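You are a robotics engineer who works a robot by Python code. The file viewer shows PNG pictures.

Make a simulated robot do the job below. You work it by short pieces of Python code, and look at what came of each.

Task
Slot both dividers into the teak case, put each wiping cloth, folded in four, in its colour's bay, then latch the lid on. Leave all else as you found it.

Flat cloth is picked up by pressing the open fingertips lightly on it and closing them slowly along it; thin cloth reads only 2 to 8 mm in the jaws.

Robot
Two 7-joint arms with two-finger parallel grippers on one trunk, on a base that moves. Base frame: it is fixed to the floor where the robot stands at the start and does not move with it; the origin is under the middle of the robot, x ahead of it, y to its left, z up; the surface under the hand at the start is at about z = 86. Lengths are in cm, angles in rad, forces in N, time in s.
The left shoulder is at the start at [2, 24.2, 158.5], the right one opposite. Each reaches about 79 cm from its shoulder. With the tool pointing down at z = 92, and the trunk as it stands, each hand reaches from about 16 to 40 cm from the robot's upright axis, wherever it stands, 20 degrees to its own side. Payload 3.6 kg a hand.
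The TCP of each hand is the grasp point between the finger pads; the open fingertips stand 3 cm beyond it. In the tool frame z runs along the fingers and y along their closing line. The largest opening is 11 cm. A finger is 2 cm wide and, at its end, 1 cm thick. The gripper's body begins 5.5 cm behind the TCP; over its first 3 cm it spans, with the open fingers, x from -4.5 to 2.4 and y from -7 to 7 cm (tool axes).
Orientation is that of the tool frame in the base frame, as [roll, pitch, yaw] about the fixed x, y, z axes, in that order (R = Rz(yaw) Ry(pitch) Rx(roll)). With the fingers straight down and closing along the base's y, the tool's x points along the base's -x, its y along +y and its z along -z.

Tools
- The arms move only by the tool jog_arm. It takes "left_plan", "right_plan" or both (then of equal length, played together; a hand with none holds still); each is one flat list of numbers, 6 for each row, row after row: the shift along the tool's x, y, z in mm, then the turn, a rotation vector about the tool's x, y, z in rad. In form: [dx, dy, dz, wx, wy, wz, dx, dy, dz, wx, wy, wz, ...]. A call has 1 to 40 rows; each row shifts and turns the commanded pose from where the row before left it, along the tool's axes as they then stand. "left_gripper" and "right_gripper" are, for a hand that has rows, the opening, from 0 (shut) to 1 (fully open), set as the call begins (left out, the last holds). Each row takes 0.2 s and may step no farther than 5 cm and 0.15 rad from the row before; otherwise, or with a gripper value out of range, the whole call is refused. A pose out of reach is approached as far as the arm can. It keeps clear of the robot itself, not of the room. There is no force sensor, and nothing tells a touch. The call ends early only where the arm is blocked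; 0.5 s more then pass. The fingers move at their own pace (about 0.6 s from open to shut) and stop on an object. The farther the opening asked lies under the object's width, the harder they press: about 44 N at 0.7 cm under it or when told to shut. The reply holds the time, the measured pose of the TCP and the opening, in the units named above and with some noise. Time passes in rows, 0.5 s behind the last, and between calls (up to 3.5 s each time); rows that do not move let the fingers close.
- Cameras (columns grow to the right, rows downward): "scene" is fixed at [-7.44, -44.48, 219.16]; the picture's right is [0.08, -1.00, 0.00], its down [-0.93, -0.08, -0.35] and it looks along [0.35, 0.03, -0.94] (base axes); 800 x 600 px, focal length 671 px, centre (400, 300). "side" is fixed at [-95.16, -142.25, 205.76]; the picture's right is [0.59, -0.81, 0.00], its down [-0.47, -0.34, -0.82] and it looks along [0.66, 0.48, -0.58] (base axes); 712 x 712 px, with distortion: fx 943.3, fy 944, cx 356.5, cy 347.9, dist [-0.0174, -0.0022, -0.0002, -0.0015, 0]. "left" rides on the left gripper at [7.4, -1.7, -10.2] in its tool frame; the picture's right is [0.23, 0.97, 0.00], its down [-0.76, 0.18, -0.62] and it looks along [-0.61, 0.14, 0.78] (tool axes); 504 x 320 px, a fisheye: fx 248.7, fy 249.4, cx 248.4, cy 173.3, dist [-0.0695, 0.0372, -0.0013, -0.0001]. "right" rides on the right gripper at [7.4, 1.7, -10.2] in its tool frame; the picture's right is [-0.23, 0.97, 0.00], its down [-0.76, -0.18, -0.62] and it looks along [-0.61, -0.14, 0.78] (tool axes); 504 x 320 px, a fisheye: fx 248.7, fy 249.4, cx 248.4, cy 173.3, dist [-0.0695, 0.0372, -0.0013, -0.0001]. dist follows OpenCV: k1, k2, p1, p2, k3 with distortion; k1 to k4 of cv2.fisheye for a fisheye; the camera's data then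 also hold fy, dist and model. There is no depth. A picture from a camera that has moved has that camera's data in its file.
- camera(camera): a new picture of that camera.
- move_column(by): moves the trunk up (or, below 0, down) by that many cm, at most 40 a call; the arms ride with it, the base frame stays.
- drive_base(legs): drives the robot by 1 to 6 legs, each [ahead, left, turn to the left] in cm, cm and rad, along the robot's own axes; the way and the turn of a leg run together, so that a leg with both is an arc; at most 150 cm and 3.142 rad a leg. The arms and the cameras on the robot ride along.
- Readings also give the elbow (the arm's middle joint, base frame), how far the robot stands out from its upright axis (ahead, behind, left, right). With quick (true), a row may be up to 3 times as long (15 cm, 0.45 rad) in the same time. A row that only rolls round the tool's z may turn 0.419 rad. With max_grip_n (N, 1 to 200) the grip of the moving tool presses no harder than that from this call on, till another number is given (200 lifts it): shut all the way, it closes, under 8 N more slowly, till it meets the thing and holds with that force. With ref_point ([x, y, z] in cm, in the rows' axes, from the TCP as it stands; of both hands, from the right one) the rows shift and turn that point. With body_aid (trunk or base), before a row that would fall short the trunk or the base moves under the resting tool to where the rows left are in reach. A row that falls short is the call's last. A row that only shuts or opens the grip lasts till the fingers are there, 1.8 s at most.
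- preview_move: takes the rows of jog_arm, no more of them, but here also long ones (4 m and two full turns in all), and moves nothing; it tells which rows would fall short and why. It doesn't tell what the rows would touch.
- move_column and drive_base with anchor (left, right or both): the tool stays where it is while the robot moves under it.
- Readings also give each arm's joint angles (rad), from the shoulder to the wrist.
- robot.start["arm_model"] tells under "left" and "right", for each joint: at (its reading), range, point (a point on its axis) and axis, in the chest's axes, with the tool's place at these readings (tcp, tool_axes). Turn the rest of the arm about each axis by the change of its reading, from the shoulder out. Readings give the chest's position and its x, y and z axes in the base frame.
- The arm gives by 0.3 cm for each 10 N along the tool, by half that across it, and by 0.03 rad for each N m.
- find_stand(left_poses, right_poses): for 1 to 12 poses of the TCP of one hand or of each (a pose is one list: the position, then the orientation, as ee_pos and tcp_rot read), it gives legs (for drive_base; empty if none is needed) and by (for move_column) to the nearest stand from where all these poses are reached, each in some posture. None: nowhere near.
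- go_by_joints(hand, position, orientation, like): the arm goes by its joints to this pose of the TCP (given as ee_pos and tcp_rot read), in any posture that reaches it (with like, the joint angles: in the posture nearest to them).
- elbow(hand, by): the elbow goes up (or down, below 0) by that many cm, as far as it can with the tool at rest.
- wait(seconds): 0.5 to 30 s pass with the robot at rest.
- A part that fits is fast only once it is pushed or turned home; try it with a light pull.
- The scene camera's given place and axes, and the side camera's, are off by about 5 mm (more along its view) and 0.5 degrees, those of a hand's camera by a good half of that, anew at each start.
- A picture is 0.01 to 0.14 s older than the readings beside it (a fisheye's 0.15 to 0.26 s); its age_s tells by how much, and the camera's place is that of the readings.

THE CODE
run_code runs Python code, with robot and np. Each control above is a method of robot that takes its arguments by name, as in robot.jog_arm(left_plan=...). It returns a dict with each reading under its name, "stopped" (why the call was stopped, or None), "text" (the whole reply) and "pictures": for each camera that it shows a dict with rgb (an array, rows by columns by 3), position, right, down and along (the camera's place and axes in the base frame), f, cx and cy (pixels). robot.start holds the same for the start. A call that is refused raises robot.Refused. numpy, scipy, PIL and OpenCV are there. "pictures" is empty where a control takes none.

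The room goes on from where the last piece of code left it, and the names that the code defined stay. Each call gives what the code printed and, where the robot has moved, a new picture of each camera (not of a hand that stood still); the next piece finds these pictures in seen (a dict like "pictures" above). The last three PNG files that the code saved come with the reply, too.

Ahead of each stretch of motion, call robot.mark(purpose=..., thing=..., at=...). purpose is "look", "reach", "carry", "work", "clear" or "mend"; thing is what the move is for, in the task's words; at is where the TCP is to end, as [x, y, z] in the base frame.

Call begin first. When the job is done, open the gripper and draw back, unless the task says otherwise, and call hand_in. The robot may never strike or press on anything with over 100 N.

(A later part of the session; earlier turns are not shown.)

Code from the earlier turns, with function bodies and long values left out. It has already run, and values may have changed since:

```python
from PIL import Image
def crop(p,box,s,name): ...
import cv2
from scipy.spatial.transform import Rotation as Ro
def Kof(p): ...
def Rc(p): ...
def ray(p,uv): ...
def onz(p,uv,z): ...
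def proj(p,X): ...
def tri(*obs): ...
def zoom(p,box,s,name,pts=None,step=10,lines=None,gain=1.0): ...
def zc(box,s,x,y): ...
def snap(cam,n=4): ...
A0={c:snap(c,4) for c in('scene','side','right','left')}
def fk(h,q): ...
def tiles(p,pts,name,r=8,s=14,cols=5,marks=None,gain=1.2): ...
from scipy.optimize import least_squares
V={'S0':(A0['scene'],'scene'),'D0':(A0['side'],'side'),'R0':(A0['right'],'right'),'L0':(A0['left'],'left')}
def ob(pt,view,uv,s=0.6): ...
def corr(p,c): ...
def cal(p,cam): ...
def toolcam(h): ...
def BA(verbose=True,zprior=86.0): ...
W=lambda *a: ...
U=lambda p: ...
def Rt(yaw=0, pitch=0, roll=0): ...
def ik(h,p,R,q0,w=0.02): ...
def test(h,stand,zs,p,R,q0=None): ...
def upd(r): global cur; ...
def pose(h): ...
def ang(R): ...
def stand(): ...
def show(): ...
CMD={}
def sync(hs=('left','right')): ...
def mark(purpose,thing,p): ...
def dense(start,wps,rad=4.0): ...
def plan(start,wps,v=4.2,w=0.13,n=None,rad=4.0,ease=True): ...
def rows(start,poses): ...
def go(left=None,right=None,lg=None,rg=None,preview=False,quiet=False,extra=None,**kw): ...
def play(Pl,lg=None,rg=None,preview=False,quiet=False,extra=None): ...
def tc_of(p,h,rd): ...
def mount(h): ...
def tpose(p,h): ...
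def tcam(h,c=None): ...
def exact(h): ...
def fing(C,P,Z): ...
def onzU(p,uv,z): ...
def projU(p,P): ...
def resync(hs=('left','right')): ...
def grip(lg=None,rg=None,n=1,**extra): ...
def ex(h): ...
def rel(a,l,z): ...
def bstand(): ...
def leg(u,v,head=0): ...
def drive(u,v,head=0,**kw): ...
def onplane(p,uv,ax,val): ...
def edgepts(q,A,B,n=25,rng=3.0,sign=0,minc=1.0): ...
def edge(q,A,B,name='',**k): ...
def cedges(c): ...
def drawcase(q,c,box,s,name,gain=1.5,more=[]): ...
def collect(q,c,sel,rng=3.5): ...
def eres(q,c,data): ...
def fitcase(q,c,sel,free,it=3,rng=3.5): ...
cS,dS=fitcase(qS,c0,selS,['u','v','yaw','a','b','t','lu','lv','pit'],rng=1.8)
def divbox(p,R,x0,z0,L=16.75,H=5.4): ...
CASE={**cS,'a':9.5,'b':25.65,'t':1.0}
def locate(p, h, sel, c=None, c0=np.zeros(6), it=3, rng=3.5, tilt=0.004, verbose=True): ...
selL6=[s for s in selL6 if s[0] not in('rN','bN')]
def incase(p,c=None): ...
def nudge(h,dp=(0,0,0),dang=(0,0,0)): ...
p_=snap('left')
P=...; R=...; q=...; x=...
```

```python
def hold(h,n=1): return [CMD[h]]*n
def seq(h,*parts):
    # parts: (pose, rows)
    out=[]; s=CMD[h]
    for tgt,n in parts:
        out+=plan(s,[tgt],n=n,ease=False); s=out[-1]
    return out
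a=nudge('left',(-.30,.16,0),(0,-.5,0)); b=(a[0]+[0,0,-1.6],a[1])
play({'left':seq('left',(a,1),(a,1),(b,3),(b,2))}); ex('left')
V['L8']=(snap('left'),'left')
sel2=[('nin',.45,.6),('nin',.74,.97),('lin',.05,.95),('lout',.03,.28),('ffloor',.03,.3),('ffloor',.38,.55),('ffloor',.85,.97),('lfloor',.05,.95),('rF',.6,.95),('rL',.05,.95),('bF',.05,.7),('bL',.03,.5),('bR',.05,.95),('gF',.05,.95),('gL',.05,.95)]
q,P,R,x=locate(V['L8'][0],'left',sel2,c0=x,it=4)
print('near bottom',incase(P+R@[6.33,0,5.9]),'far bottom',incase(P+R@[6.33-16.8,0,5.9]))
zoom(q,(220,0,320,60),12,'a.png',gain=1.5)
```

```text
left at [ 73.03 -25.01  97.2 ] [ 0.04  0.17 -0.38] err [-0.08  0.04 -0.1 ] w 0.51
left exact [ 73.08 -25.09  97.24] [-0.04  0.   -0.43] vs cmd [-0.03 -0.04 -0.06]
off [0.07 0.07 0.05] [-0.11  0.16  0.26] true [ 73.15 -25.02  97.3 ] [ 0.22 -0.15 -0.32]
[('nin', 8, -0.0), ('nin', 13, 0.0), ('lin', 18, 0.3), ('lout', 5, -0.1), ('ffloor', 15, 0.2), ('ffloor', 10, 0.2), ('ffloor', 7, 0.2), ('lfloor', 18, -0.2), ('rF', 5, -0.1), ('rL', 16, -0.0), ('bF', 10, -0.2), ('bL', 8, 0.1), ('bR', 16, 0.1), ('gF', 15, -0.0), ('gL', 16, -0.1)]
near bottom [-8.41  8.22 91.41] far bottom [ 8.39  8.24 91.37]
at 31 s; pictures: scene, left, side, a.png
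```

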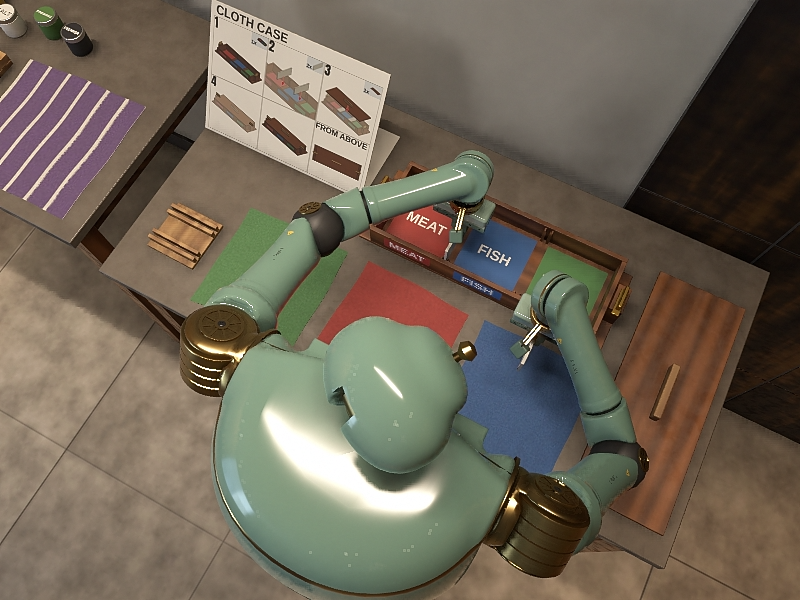

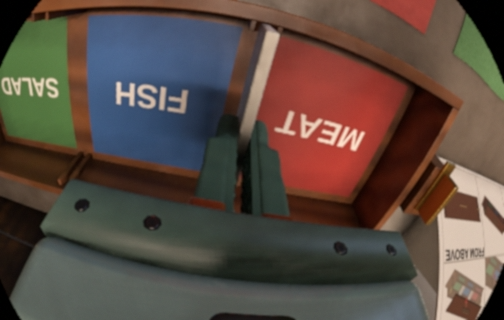

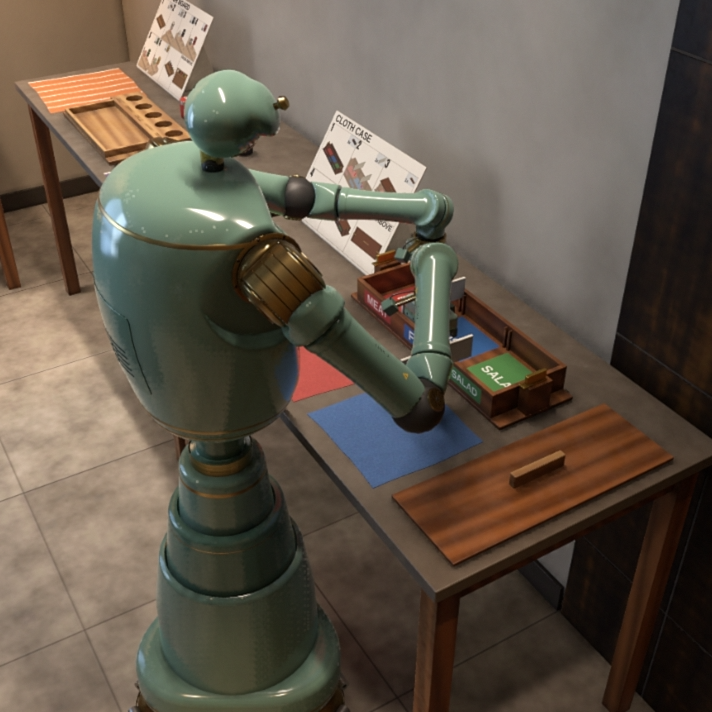

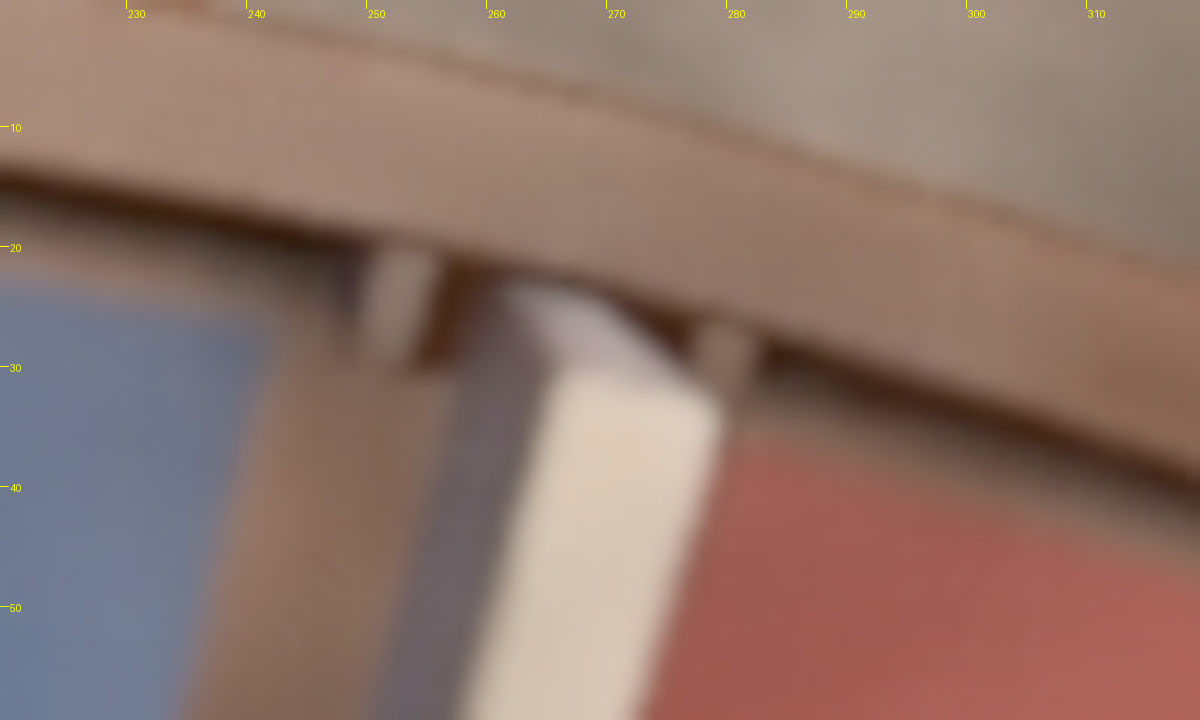

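```python
mark('work','divider',(73.1,-25,92.7))
b=nudge('left',(0,.06,-4.1))
play({'left':seq('left',(b,6),(b,1))}); ex('left')
p_=snap('left',2)
zoom(p_,(200,0,330,130),7,'a.png',gain=1.5)
```

```text
left at [ 73.13 -25.08  93.37] [ 0.15  0.06 -0.32] err [ 0.02 -0.09  0.17] w 0.51
left exact [ 73.12 -25.13  93.19] [ 0.1   0.02 -0.21] vs cmd [ 0.01 -0.14 -0.01]
at 33 s; pictures: scene, left, side, a.png
```

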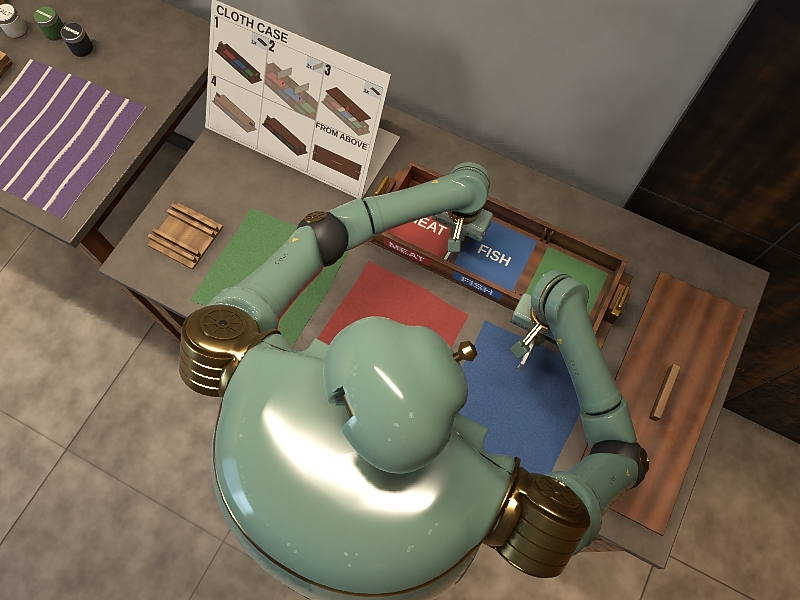

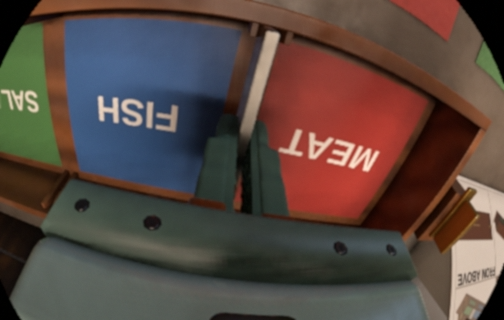

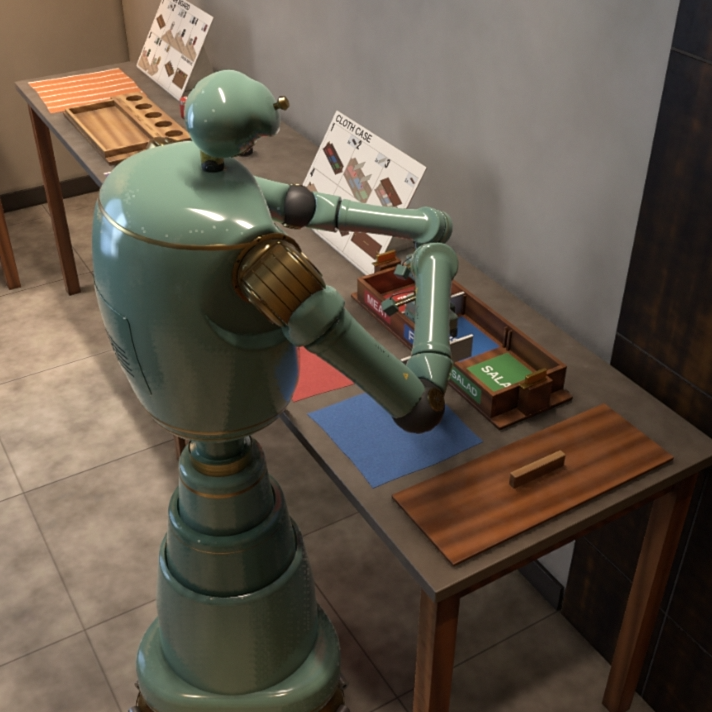

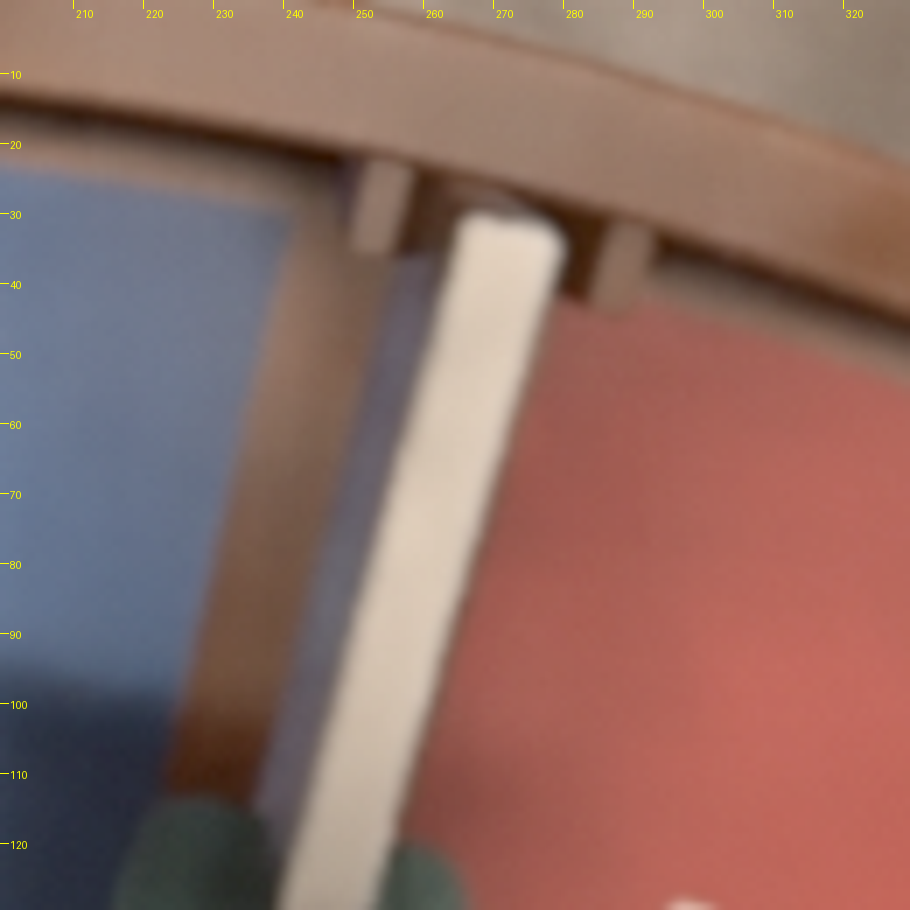

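```python
b=nudge('left',(0,0,-1.05))
play({'left':seq('left',(b,3),(b,1))}); ex('left')
p_=snap('left',2)
zoom(p_,(200,0,330,130),7,'a.png',gain=1.5)
zoom(snap('side',3),(430,270,490,330),14,'b.png',gain=1.5)
```

```text
left at [ 73.11 -25.03  92.83] [-0.02  0.23 -0.09] err [-0.   -0.04  0.68] w 0.51
left exact [ 73.12 -25.14  92.73] [-0.    0.24 -0.1 ] vs cmd [ 0.01 -0.15  0.58]
at 34 s; pictures: scene, left, side, a.png, b.png
```

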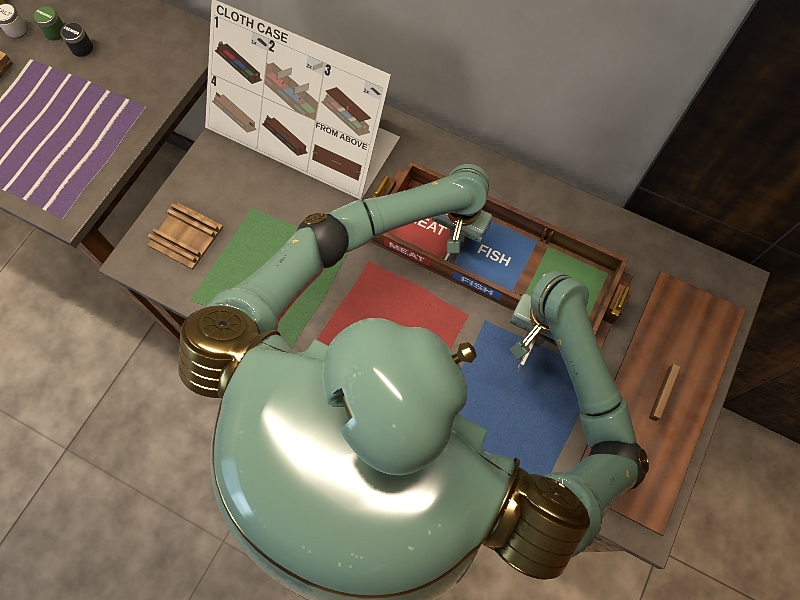

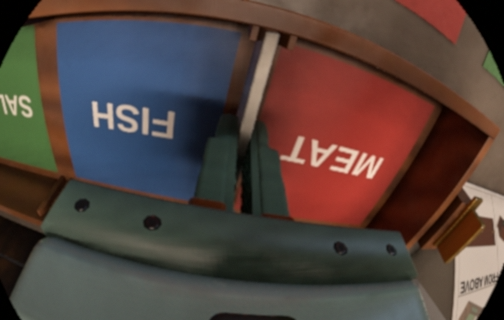

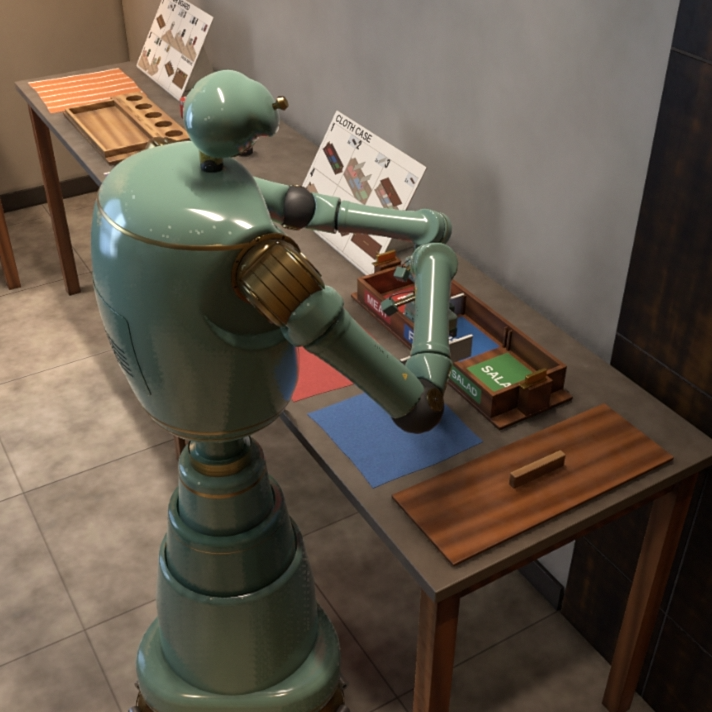

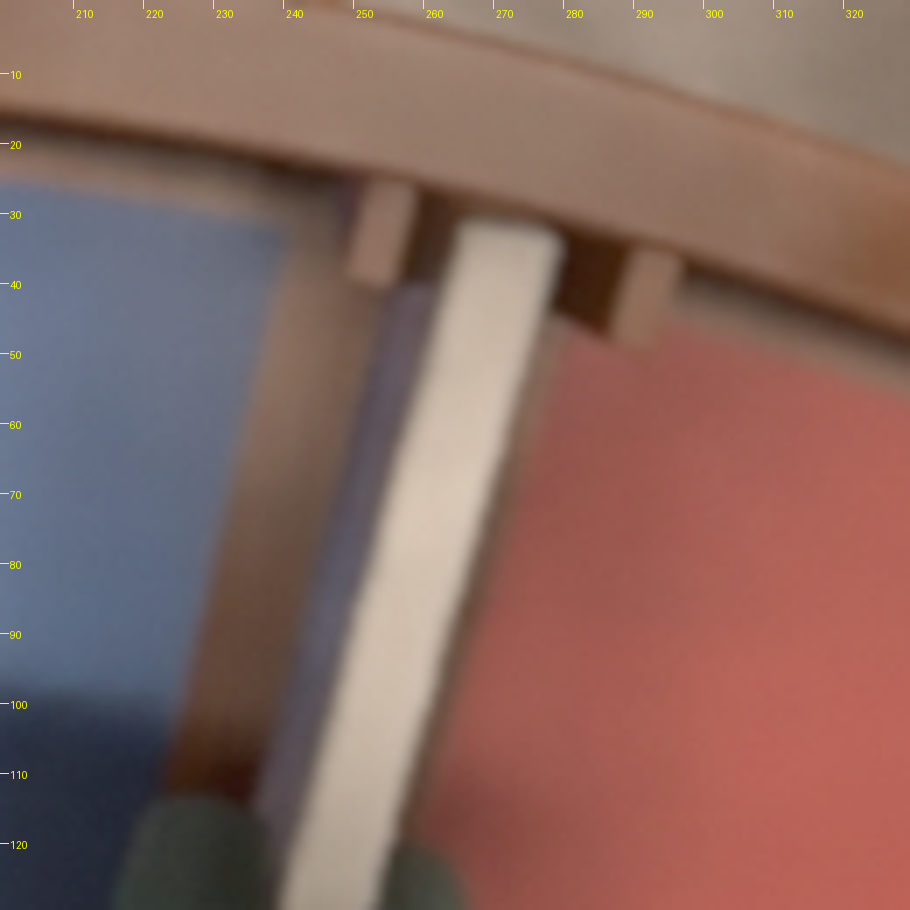

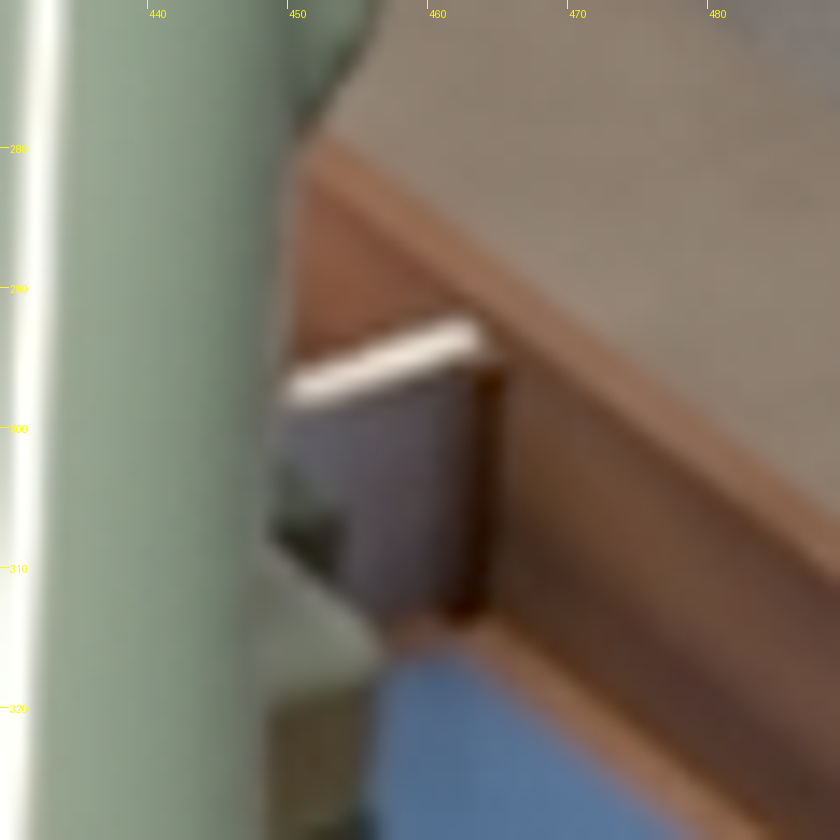

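```python
pa=snap('left',3)
b=nudge('left',(0,0,.58+.27))
play({'left':seq('left',(b,2),(b,2))}); ex('left')
p_=snap('left',3)
im=Image.new('RGB',(1200,600)); im.paste(zoom(pa,(240,10,300,70),10,None,gain=1.5),(0,0)); im.paste(zoom(p_,(240,10,300,70),10,None,gain=1.5),(600,0)); im.save('a.png')
```

```text
left at [ 73.01 -25.18  93.08] [ 0.04 -0.11 -0.15] err [-0.1  -0.19  0.08] w 0.51
left exact [ 73.06 -25.09  92.94] [ 0.1   0.03 -0.23] vs cmd [-0.05 -0.1  -0.06]
at 35 s; pictures: scene, side, a.png
```

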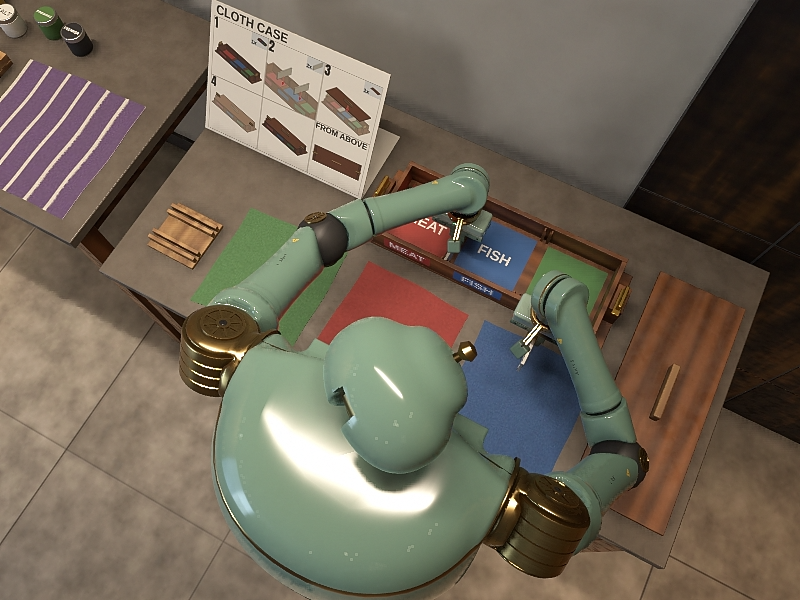

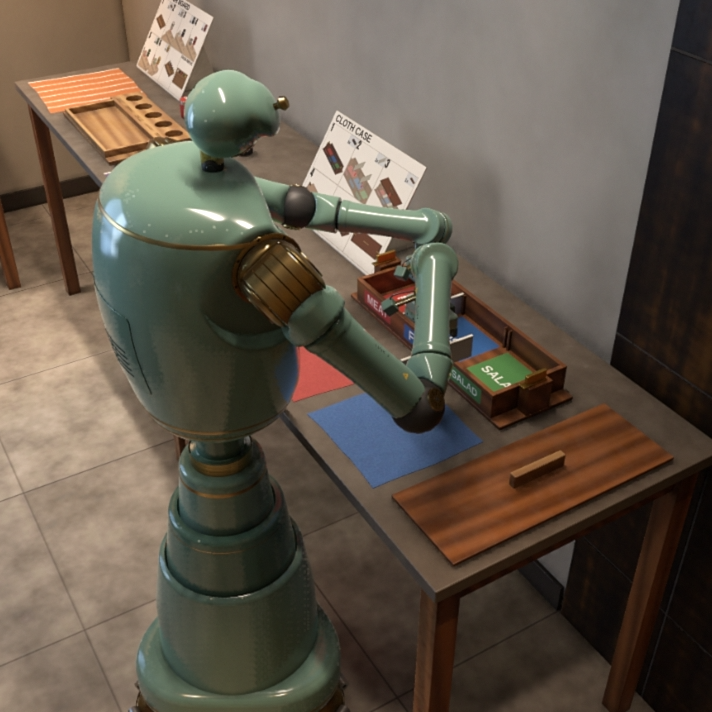

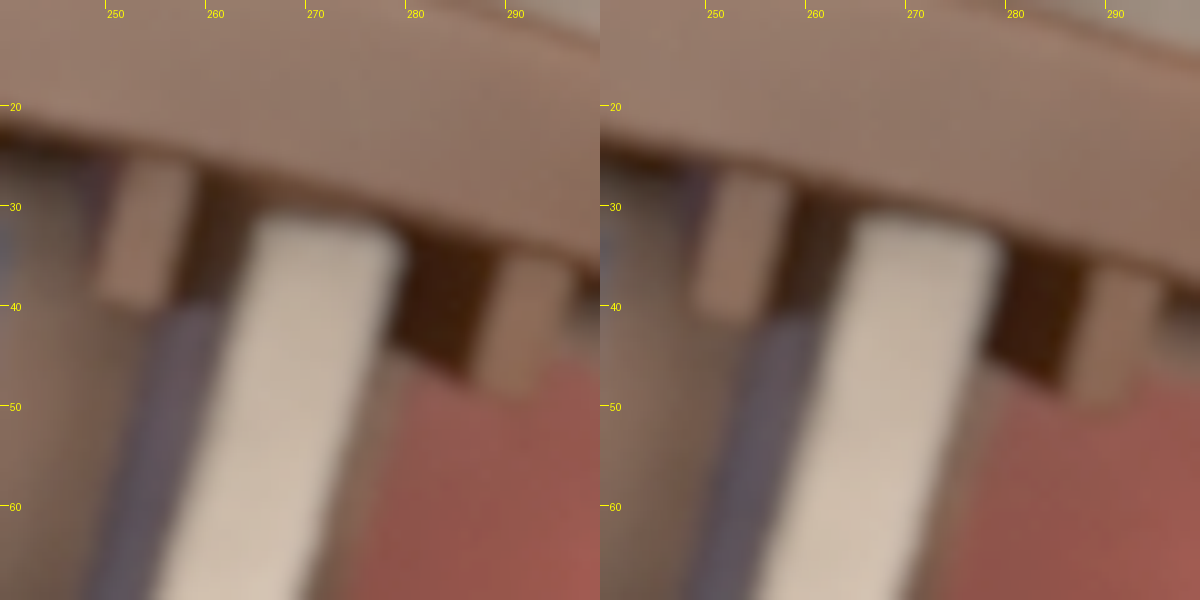

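```python
sel3=[('nin',.48,.6),('nin',.74,.97),('nout',.6,.9),('lin',.05,.95),('lfloor',.05,.95),('rL',.05,.95),('bF',.05,.6),('bL',.05,.45),('bR',.05,.95),('gF',.5,.95),('gL',.2,.95),('ffloor',.36,.5)]
for pp in(pa,p_):
    q,P,R,x_=locate(pp,'left',sel3,it=4)
    print('near top',incase(P+R@[6.33,0,.49]),'far top',incase(P+R@[6.33-16.8,0,.49]))
```

```text
off [0.   0.16 0.02] [0.   0.04 0.18] true [ 73.12 -24.98  92.75] [ 0.18  0.2  -0.1 ]
[('nin', 7, -0.1), ('nin', 13, -0.2), ('nout', 14, 0.6), ('lin', 17, 0.3), ('lfloor', 18, -0.3), ('rL', 16, -0.1), ('bF', 9, -0.2), ('bL', 6, 0.1), ('bR', 16, 0.1), ('gF', 7, 0.3), ('gL', 13, -0.1)]
near top [-8.42  8.23 92.24] far top [ 8.38  8.24 92.3 ]
off [-0.01  0.11 -0.1 ] [-0.04  0.04  0.09] true [ 73.05 -24.98  92.84] [ 0.19 -0.01 -0.19]
[('nin', 7, -0.1), ('nin', 13, -0.2), ('nout', 15, 0.4), ('lin', 16, 0.3), ('lfloor', 18, -0.3), ('rL', 16, -0.1), ('bF', 9, -0.1), ('bL', 6, 0.2), ('bR', 16, 0.1), ('gF', 7, 0.3), ('gL', 13, -0.1)]
near top [-8.5   8.22 92.35] far top [ 8.3   8.24 92.35]
at 35 s; pictures: none, as the robot has not moved
```

```python
def shift(a,b,box):
    A=a['rgb'][box[1]:box[3],box[0]:box[2]].astype(np.float32).mean(2); B=b['rgb'][box[1]:box[3],box[0]:box[2]].astype(np.float32).mean(2)
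    w=np.eye(2,3,dtype=np.float32); cc,w=cv2.findTransformECC(A,B,w,cv2.MOTION_TRANSLATION,(3,100,1e-5),None,3); return w[:,2],round(cc,3)
Dn=snap('side',4); Sn=snap('scene',4)
print('side left end',shift(A0['side'],Dn,(350,270,378,312)),'right end',shift(A0['side'],Dn,(480,360,575,430)),'table',shift(A0['side'],Dn,(420,540,470,600)))
print('scene left',shift(A0['scene'],Sn,(380,240,430,262)),'right',shift(A0['scene'],Sn,(605,255,640,325)))
```

```text
side left end (array([0.01, 0.17], dtype=float32), 0.977) right end (array([-0.01, -0.02], dtype=float32), 0.997) table (array([-0.06,  0.12], dtype=float32), 0.99)
scene left (array([-0.06, -0.05], dtype=float32), 0.956) right (array([-0.  , -0.02], dtype=float32), 0.998)
at 35 s; pictures: none, as the robot has not moved
```

```python
p,R=CMD['left']; b=(np.array([p[0]+.04,p[1],92.73-1.1]),R)
play({'left':seq('left',(b,3),(b,2))}); ex('left')
pa=snap('left',3); q,P,R_,x_=locate(pa,'left',sel3,it=4)
b=(np.array([p[0]+.04,p[1],92.73+.4]),R)
play({'left':seq('left',(b,3),(b,2))}); ex('left')
p_=snap('left',3); q,P,R_,x_=locate(p_,'left',sel3,it=4)
im=Image.new('RGB',(1200,600)); im.paste(zoom(pa,(240,10,300,70),10,None,gain=1.5),(0,0)); im.paste(zoom(p_,(240,10,300,70),10,None,gain=1.5),(600,0)); im.save('a.png')
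```

```text
left at [ 73.21 -25.22  92.84] [ 0.04  0.29 -0.03] err [ 0.06 -0.23  1.21] w 0.51
left exact [ 73.17 -25.23  92.73] [ 0.14  0.32 -0.12] vs cmd [ 0.02 -0.24  1.1 ]
off [0.03 0.26 0.02] [-0.02  0.14  0.05] true [ 73.21 -24.97  92.74] [ 0.19  0.18 -0.11]
[('nin', 7, -0.0), ('nin', 13, -0.0), ('nout', 15, 0.6), ('lin', 17, 0.3), ('lfloor', 18, -0.3), ('rL', 16, -0.0), ('bF', 9, -0.1), ('bL', 6, 0.1), ('bR', 16, 0.1), ('gF', 7, 0.2), ('gL', 13, -0.1)]
left at [ 73.24 -25.08  93.09] [ 0.09  0.11 -0.09] err [ 0.09 -0.09 -0.04] w 0.51
left exact [ 73.05 -25.03  93.1 ] [-0.05  0.08 -0.15] vs cmd [-0.1  -0.04 -0.03]
off [ 0.07  0.09 -0.1 ] [0.02 0.16 0.21] true [ 73.12 -24.94  93.  ] [ 0.15 -0.07 -0.17]
[('nin', 7, -0.1), ('nin', 13, -0.0), ('nout', 15, 0.3), ('lin', 15, 0.4), ('lfloor', 18, -0.3), ('rL', 16, -0.0), ('bF', 9, -0.1), ('bL', 6, 0.1), ('bR', 16, 0.1), ('gF', 7, 0.2), ('gL', 13, -0.1)]
at 37 s; pictures: scene, side, a.png
```

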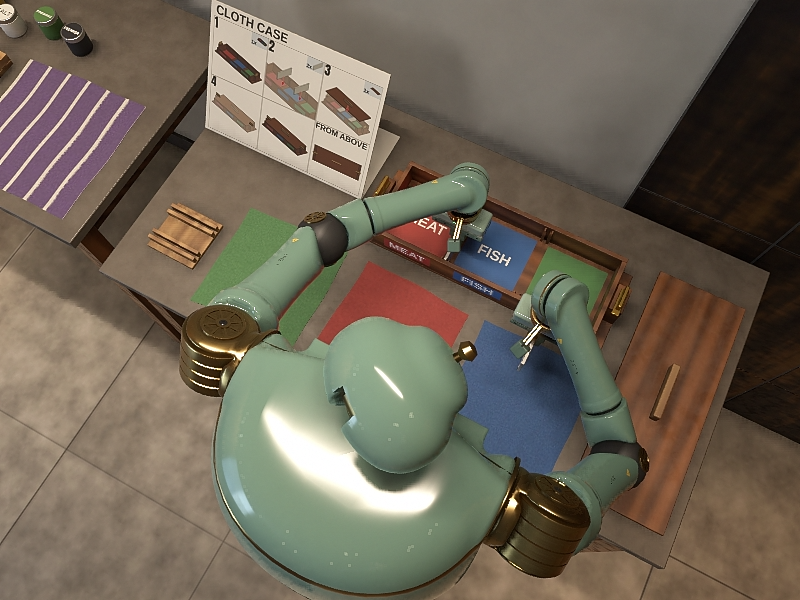

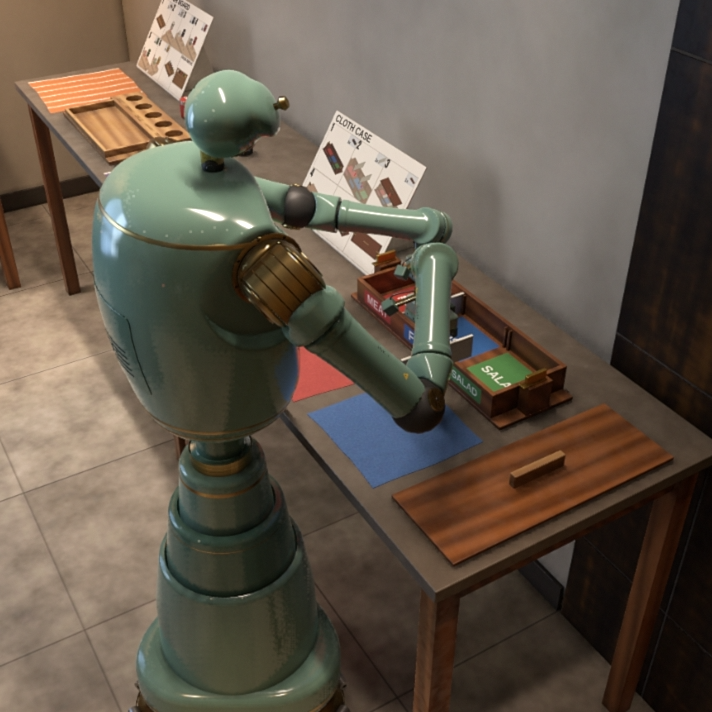

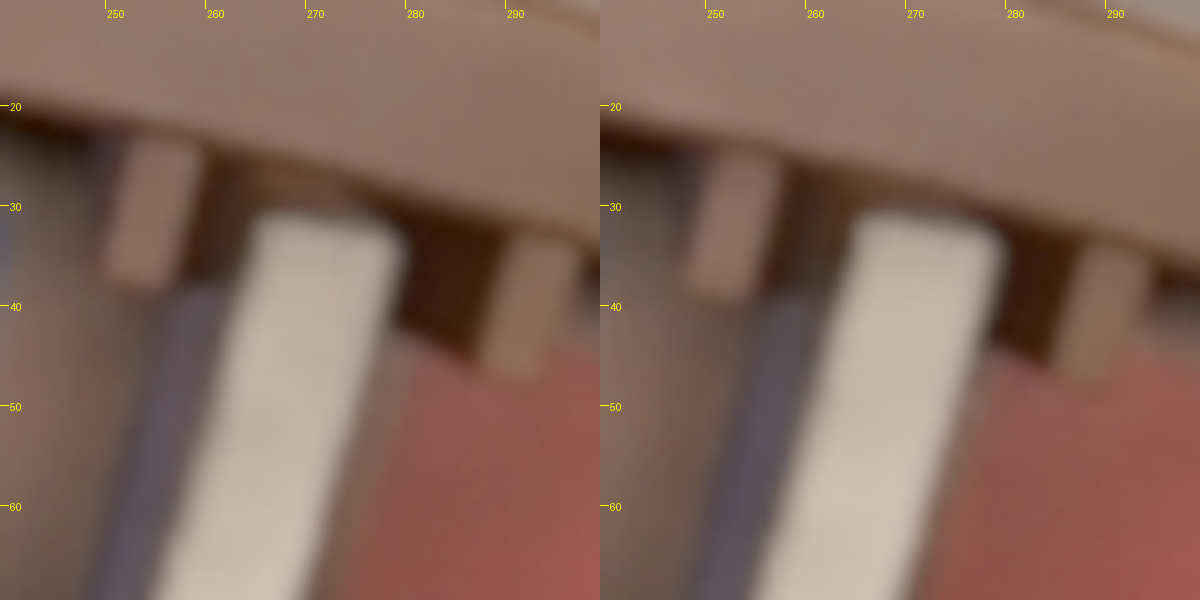

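```python
p,R=CMD['left']; b=(np.array([p[0],p[1],92.55]),R)
play({'left':seq('left',(b,2))})
mark('clear','divider',(54.1,-23.5,98))
grip(lg=3.0)
lw=[((p[0],p[1],98.5),None,2.5),((54.1,-23.3,98),Rt(-92.7))]
rw=[((73.08,-41.53,99.6),Rt(.14),1),((73.08,-41.53,98.85),None)]
mark('carry','divider',(73.08,-41.53,92.6))
N=len(plan(CMD['left'],lw)); Pl={'left':plan(CMD['left'],lw),'right':hold('right',3)+plan(CMD['right'],rw,n=N-3)}
for h in Pl: Pl[h]+=[Pl[h][-1]]*2
rr=play(Pl,preview=True)
if 'every row' in rr['text']:
    play(Pl); ex('left'); ex('right')
    V['R9']=(snap('right'),'right'); V['L9']=(snap('left'),'left')
    q,_,_,_=locate(V['R9'][0],'right',[('nin',.05,.25),('nin',.4,.9)],it=1)
    drawcase(q,CASE,(0,0,504,240),2.5,'a.png')
```

```text
left at [ 73.15 -25.08  92.8 ] [ 0.04  0.46 -0.15] err [ 0.   -0.09  0.25] w 0.51
left at [ 73.17 -25.03  92.55] [ 0.04  0.34 -0.15] err [ 0.02 -0.04  0.  ] w 3.01
17 rows: every row is in reach
left at [ 54.   -23.31  97.96] [-92.67  -0.06  -0.09] err [-0.1  -0.01 -0.04] w 3.01
right at [ 73.09 -41.55  98.91] [-0.08  0.11 -0.38] err [ 0.01 -0.02  0.06] w 0.53
left exact [ 53.94 -23.49  97.99] [-92.58   0.01   0.03] vs cmd [-0.16 -0.19 -0.01]
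right exact [ 73.15 -41.37  98.92] [-0.05  0.15 -0.34] vs cmd [0.07 0.16 0.07]
off [0.01 0.   0.  ] [ 0.   -0.   -0.04] true [ 73.16 -41.37  98.92] [-0.09  0.15 -0.34]
[('nin', 11, 0.0), ('nin', 18, -0.1)]
at 42 s; pictures: scene, right, left, side, a.png
```

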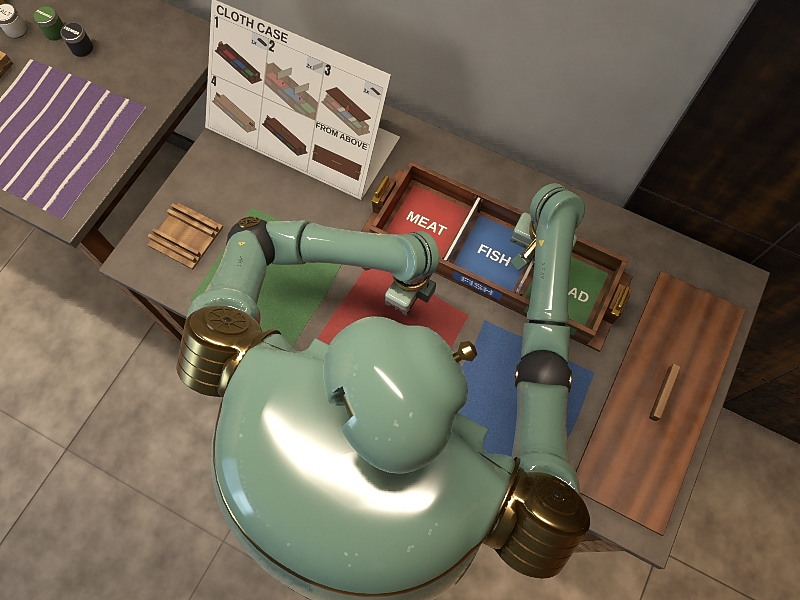

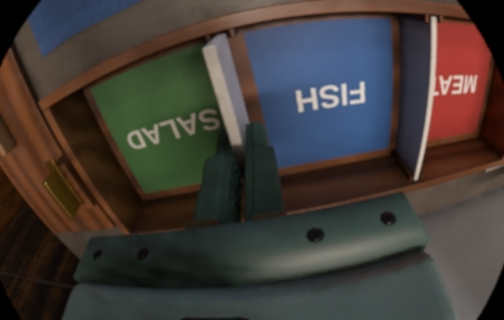

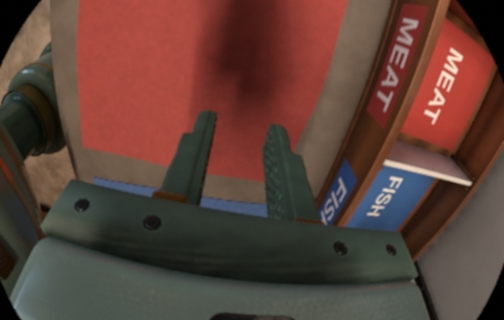

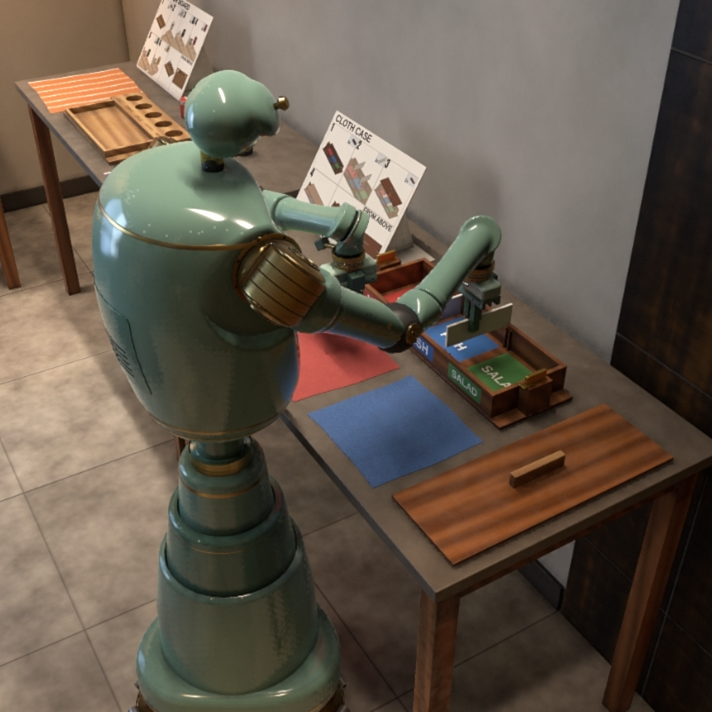

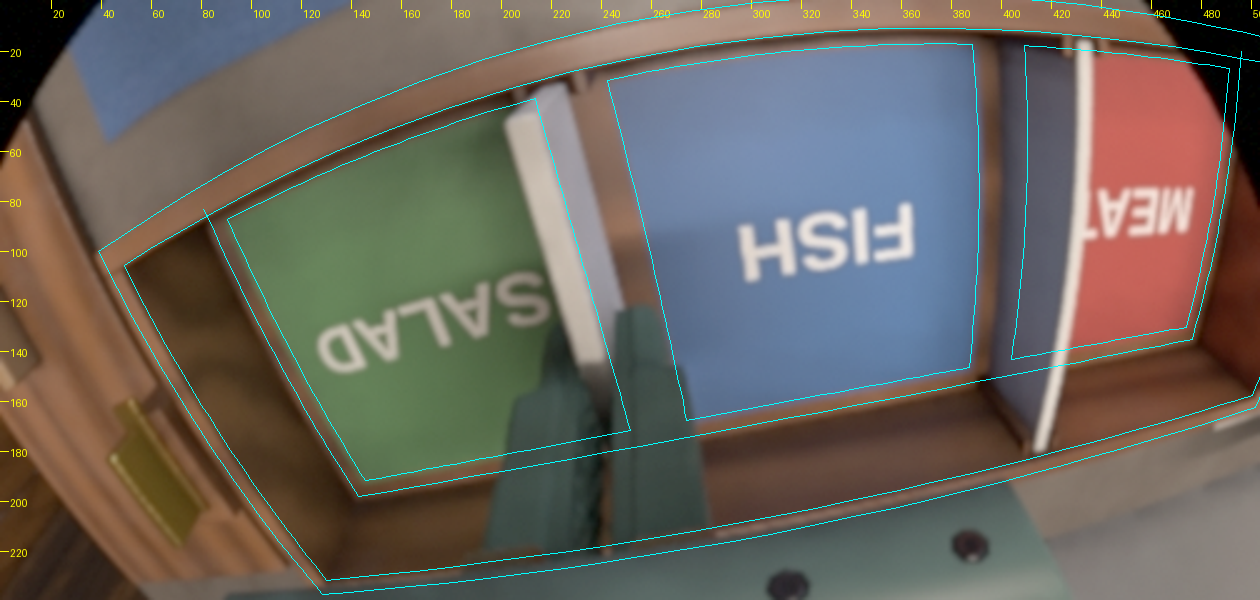

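```python
selR=[('nin',.03,.25),('nin',.4,.6),('nout',.03,.45),('rin',.05,.95),('rout',.03,.28),('ffloor',.03,.15),('ffloor',.42,.62),('fin',.42,.62),('fin',.72,.95),('rfloor',.05,.95),
 ('gF',.05,.45),('gR',.05,.95),('bF',.2,.95),('bR',.03,.55),('bL',.05,.95),('rF',.45,.95),('rL',.6,.95)]
q,P,R,xR=locate(V['R9'][0],'right',selR,it=4)
print('near bottom',incase(P+R@[6.25,0,5.78]),'far bottom',incase(P+R@[6.25-16.8,0,5.78]))
zoom(q,(180,10,260,70),14,'a.png',gain=1.5)
drawcase(q,CASE,(180,10,260,70),14,'b.png',more=divbox(P,R,6.25,.37,L=16.8))
```

```text
off [ 0.04  0.02 -0.26] [-0.05  0.15 -0.13] true [ 73.18 -41.35  98.66] [-0.18 -0.01 -0.29]
[('nin', 13, -0.2), ('nin', 11, -0.1), ('nout', 23, 0.5), ('rin', 18, -0.4), ('rout', 5, 0.0), ('ffloor', 7, 0.2), ('ffloor', 11, 0.3), ('fin', 11, -0.7), ('fin', 13, -0.2), ('rfloor', 18, 0.3), ('gF', 6, -0.2), ('gR', 16, 0.1), ('bF', 12, 0.0), ('bR', 9, 0.1), ('bL', 16, -0.1), ('rF', 8, 0.1), ('rL', 6, -0.2)]
near bottom [-8.32 -8.07 92.88] far bottom [ 8.48 -8.17 92.88]
at 42 s; pictures: a.png, b.png
```

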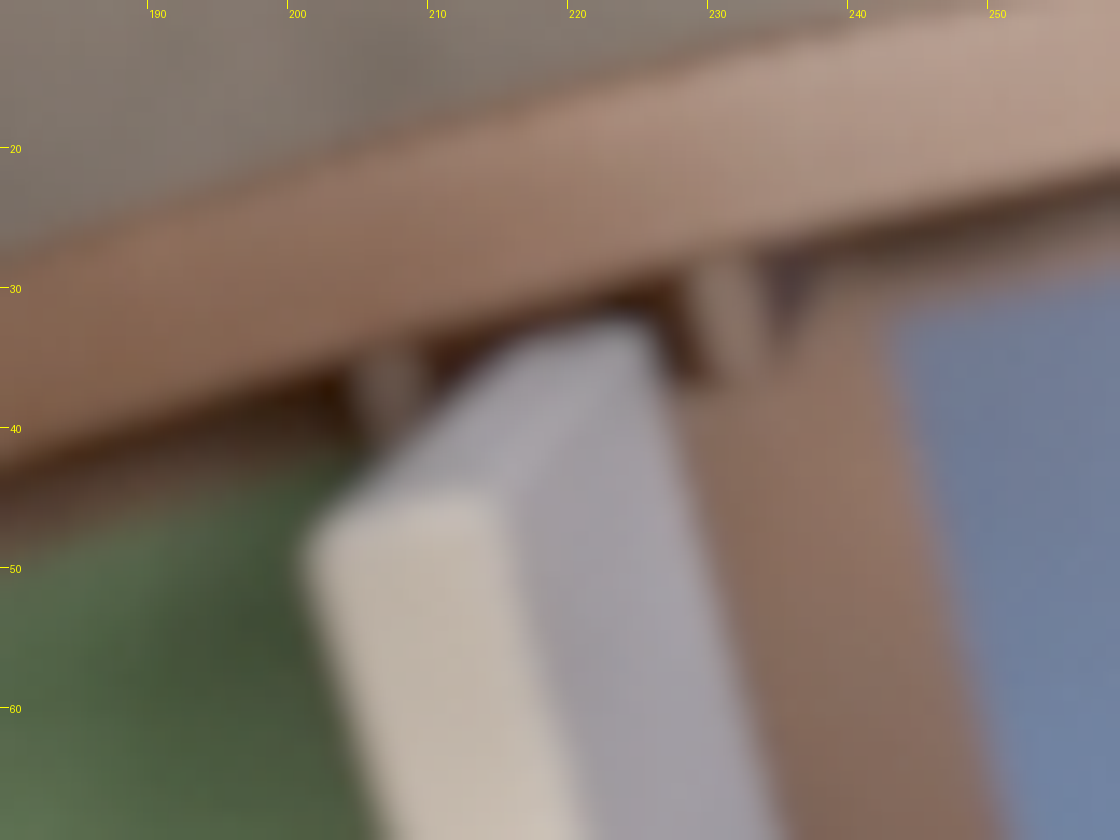

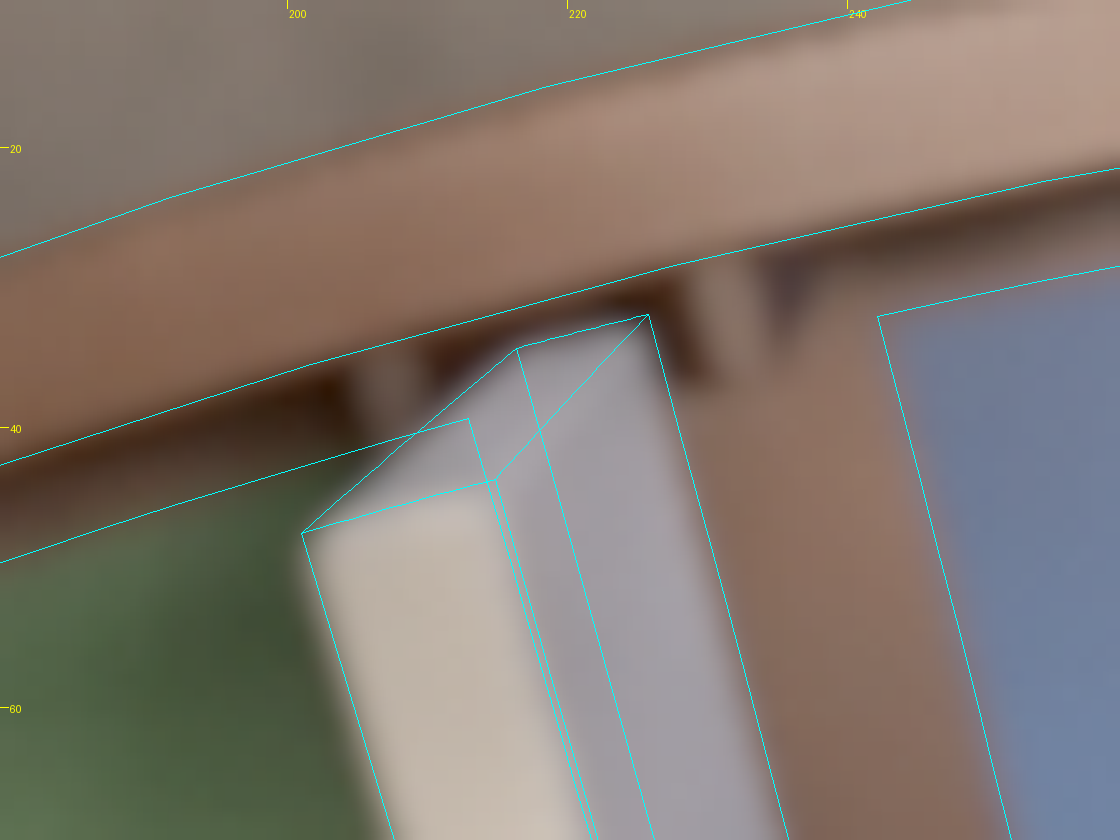

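```python
mark('work','divider',(73.05,-41.5,92.7))
a=nudge('right',(-.08,-.12,0),(.28,0,0)); b=(a[0]+[0,0,-1.7],a[1])
play({'right':seq('right',(a,2),(b,3),(b,1))}); p,R=ex('right')
e=p-CMD['right'][0]
if e[2]<.2 and abs(ang(R)[1])<.6:
    b=nudge('right',(0,0,-4.0)); play({'right':seq('right',(b,6),(b,1))}); ex('right')
p_=snap('right',3); zoom(p_,(170,10,290,130),8,'a.png',gain=1.5)
```

```text
right at [ 72.93 -41.59  97.07] [0.38 0.23 0.03] err [-0.07  0.06 -0.08] w 0.53
right exact [ 72.84 -41.56  97.09] [0.34 0.15 0.02] vs cmd [-0.16  0.09 -0.06]
right at [ 72.92 -41.54  93.24] [0.38 0.11 0.03] err [-0.08  0.11  0.09] w 0.53
right exact [ 72.93 -41.72  93.19] [0.36 0.06 0.01] vs cmd [-0.07 -0.07  0.04]
at 45 s; pictures: scene, right, side, a.png
```

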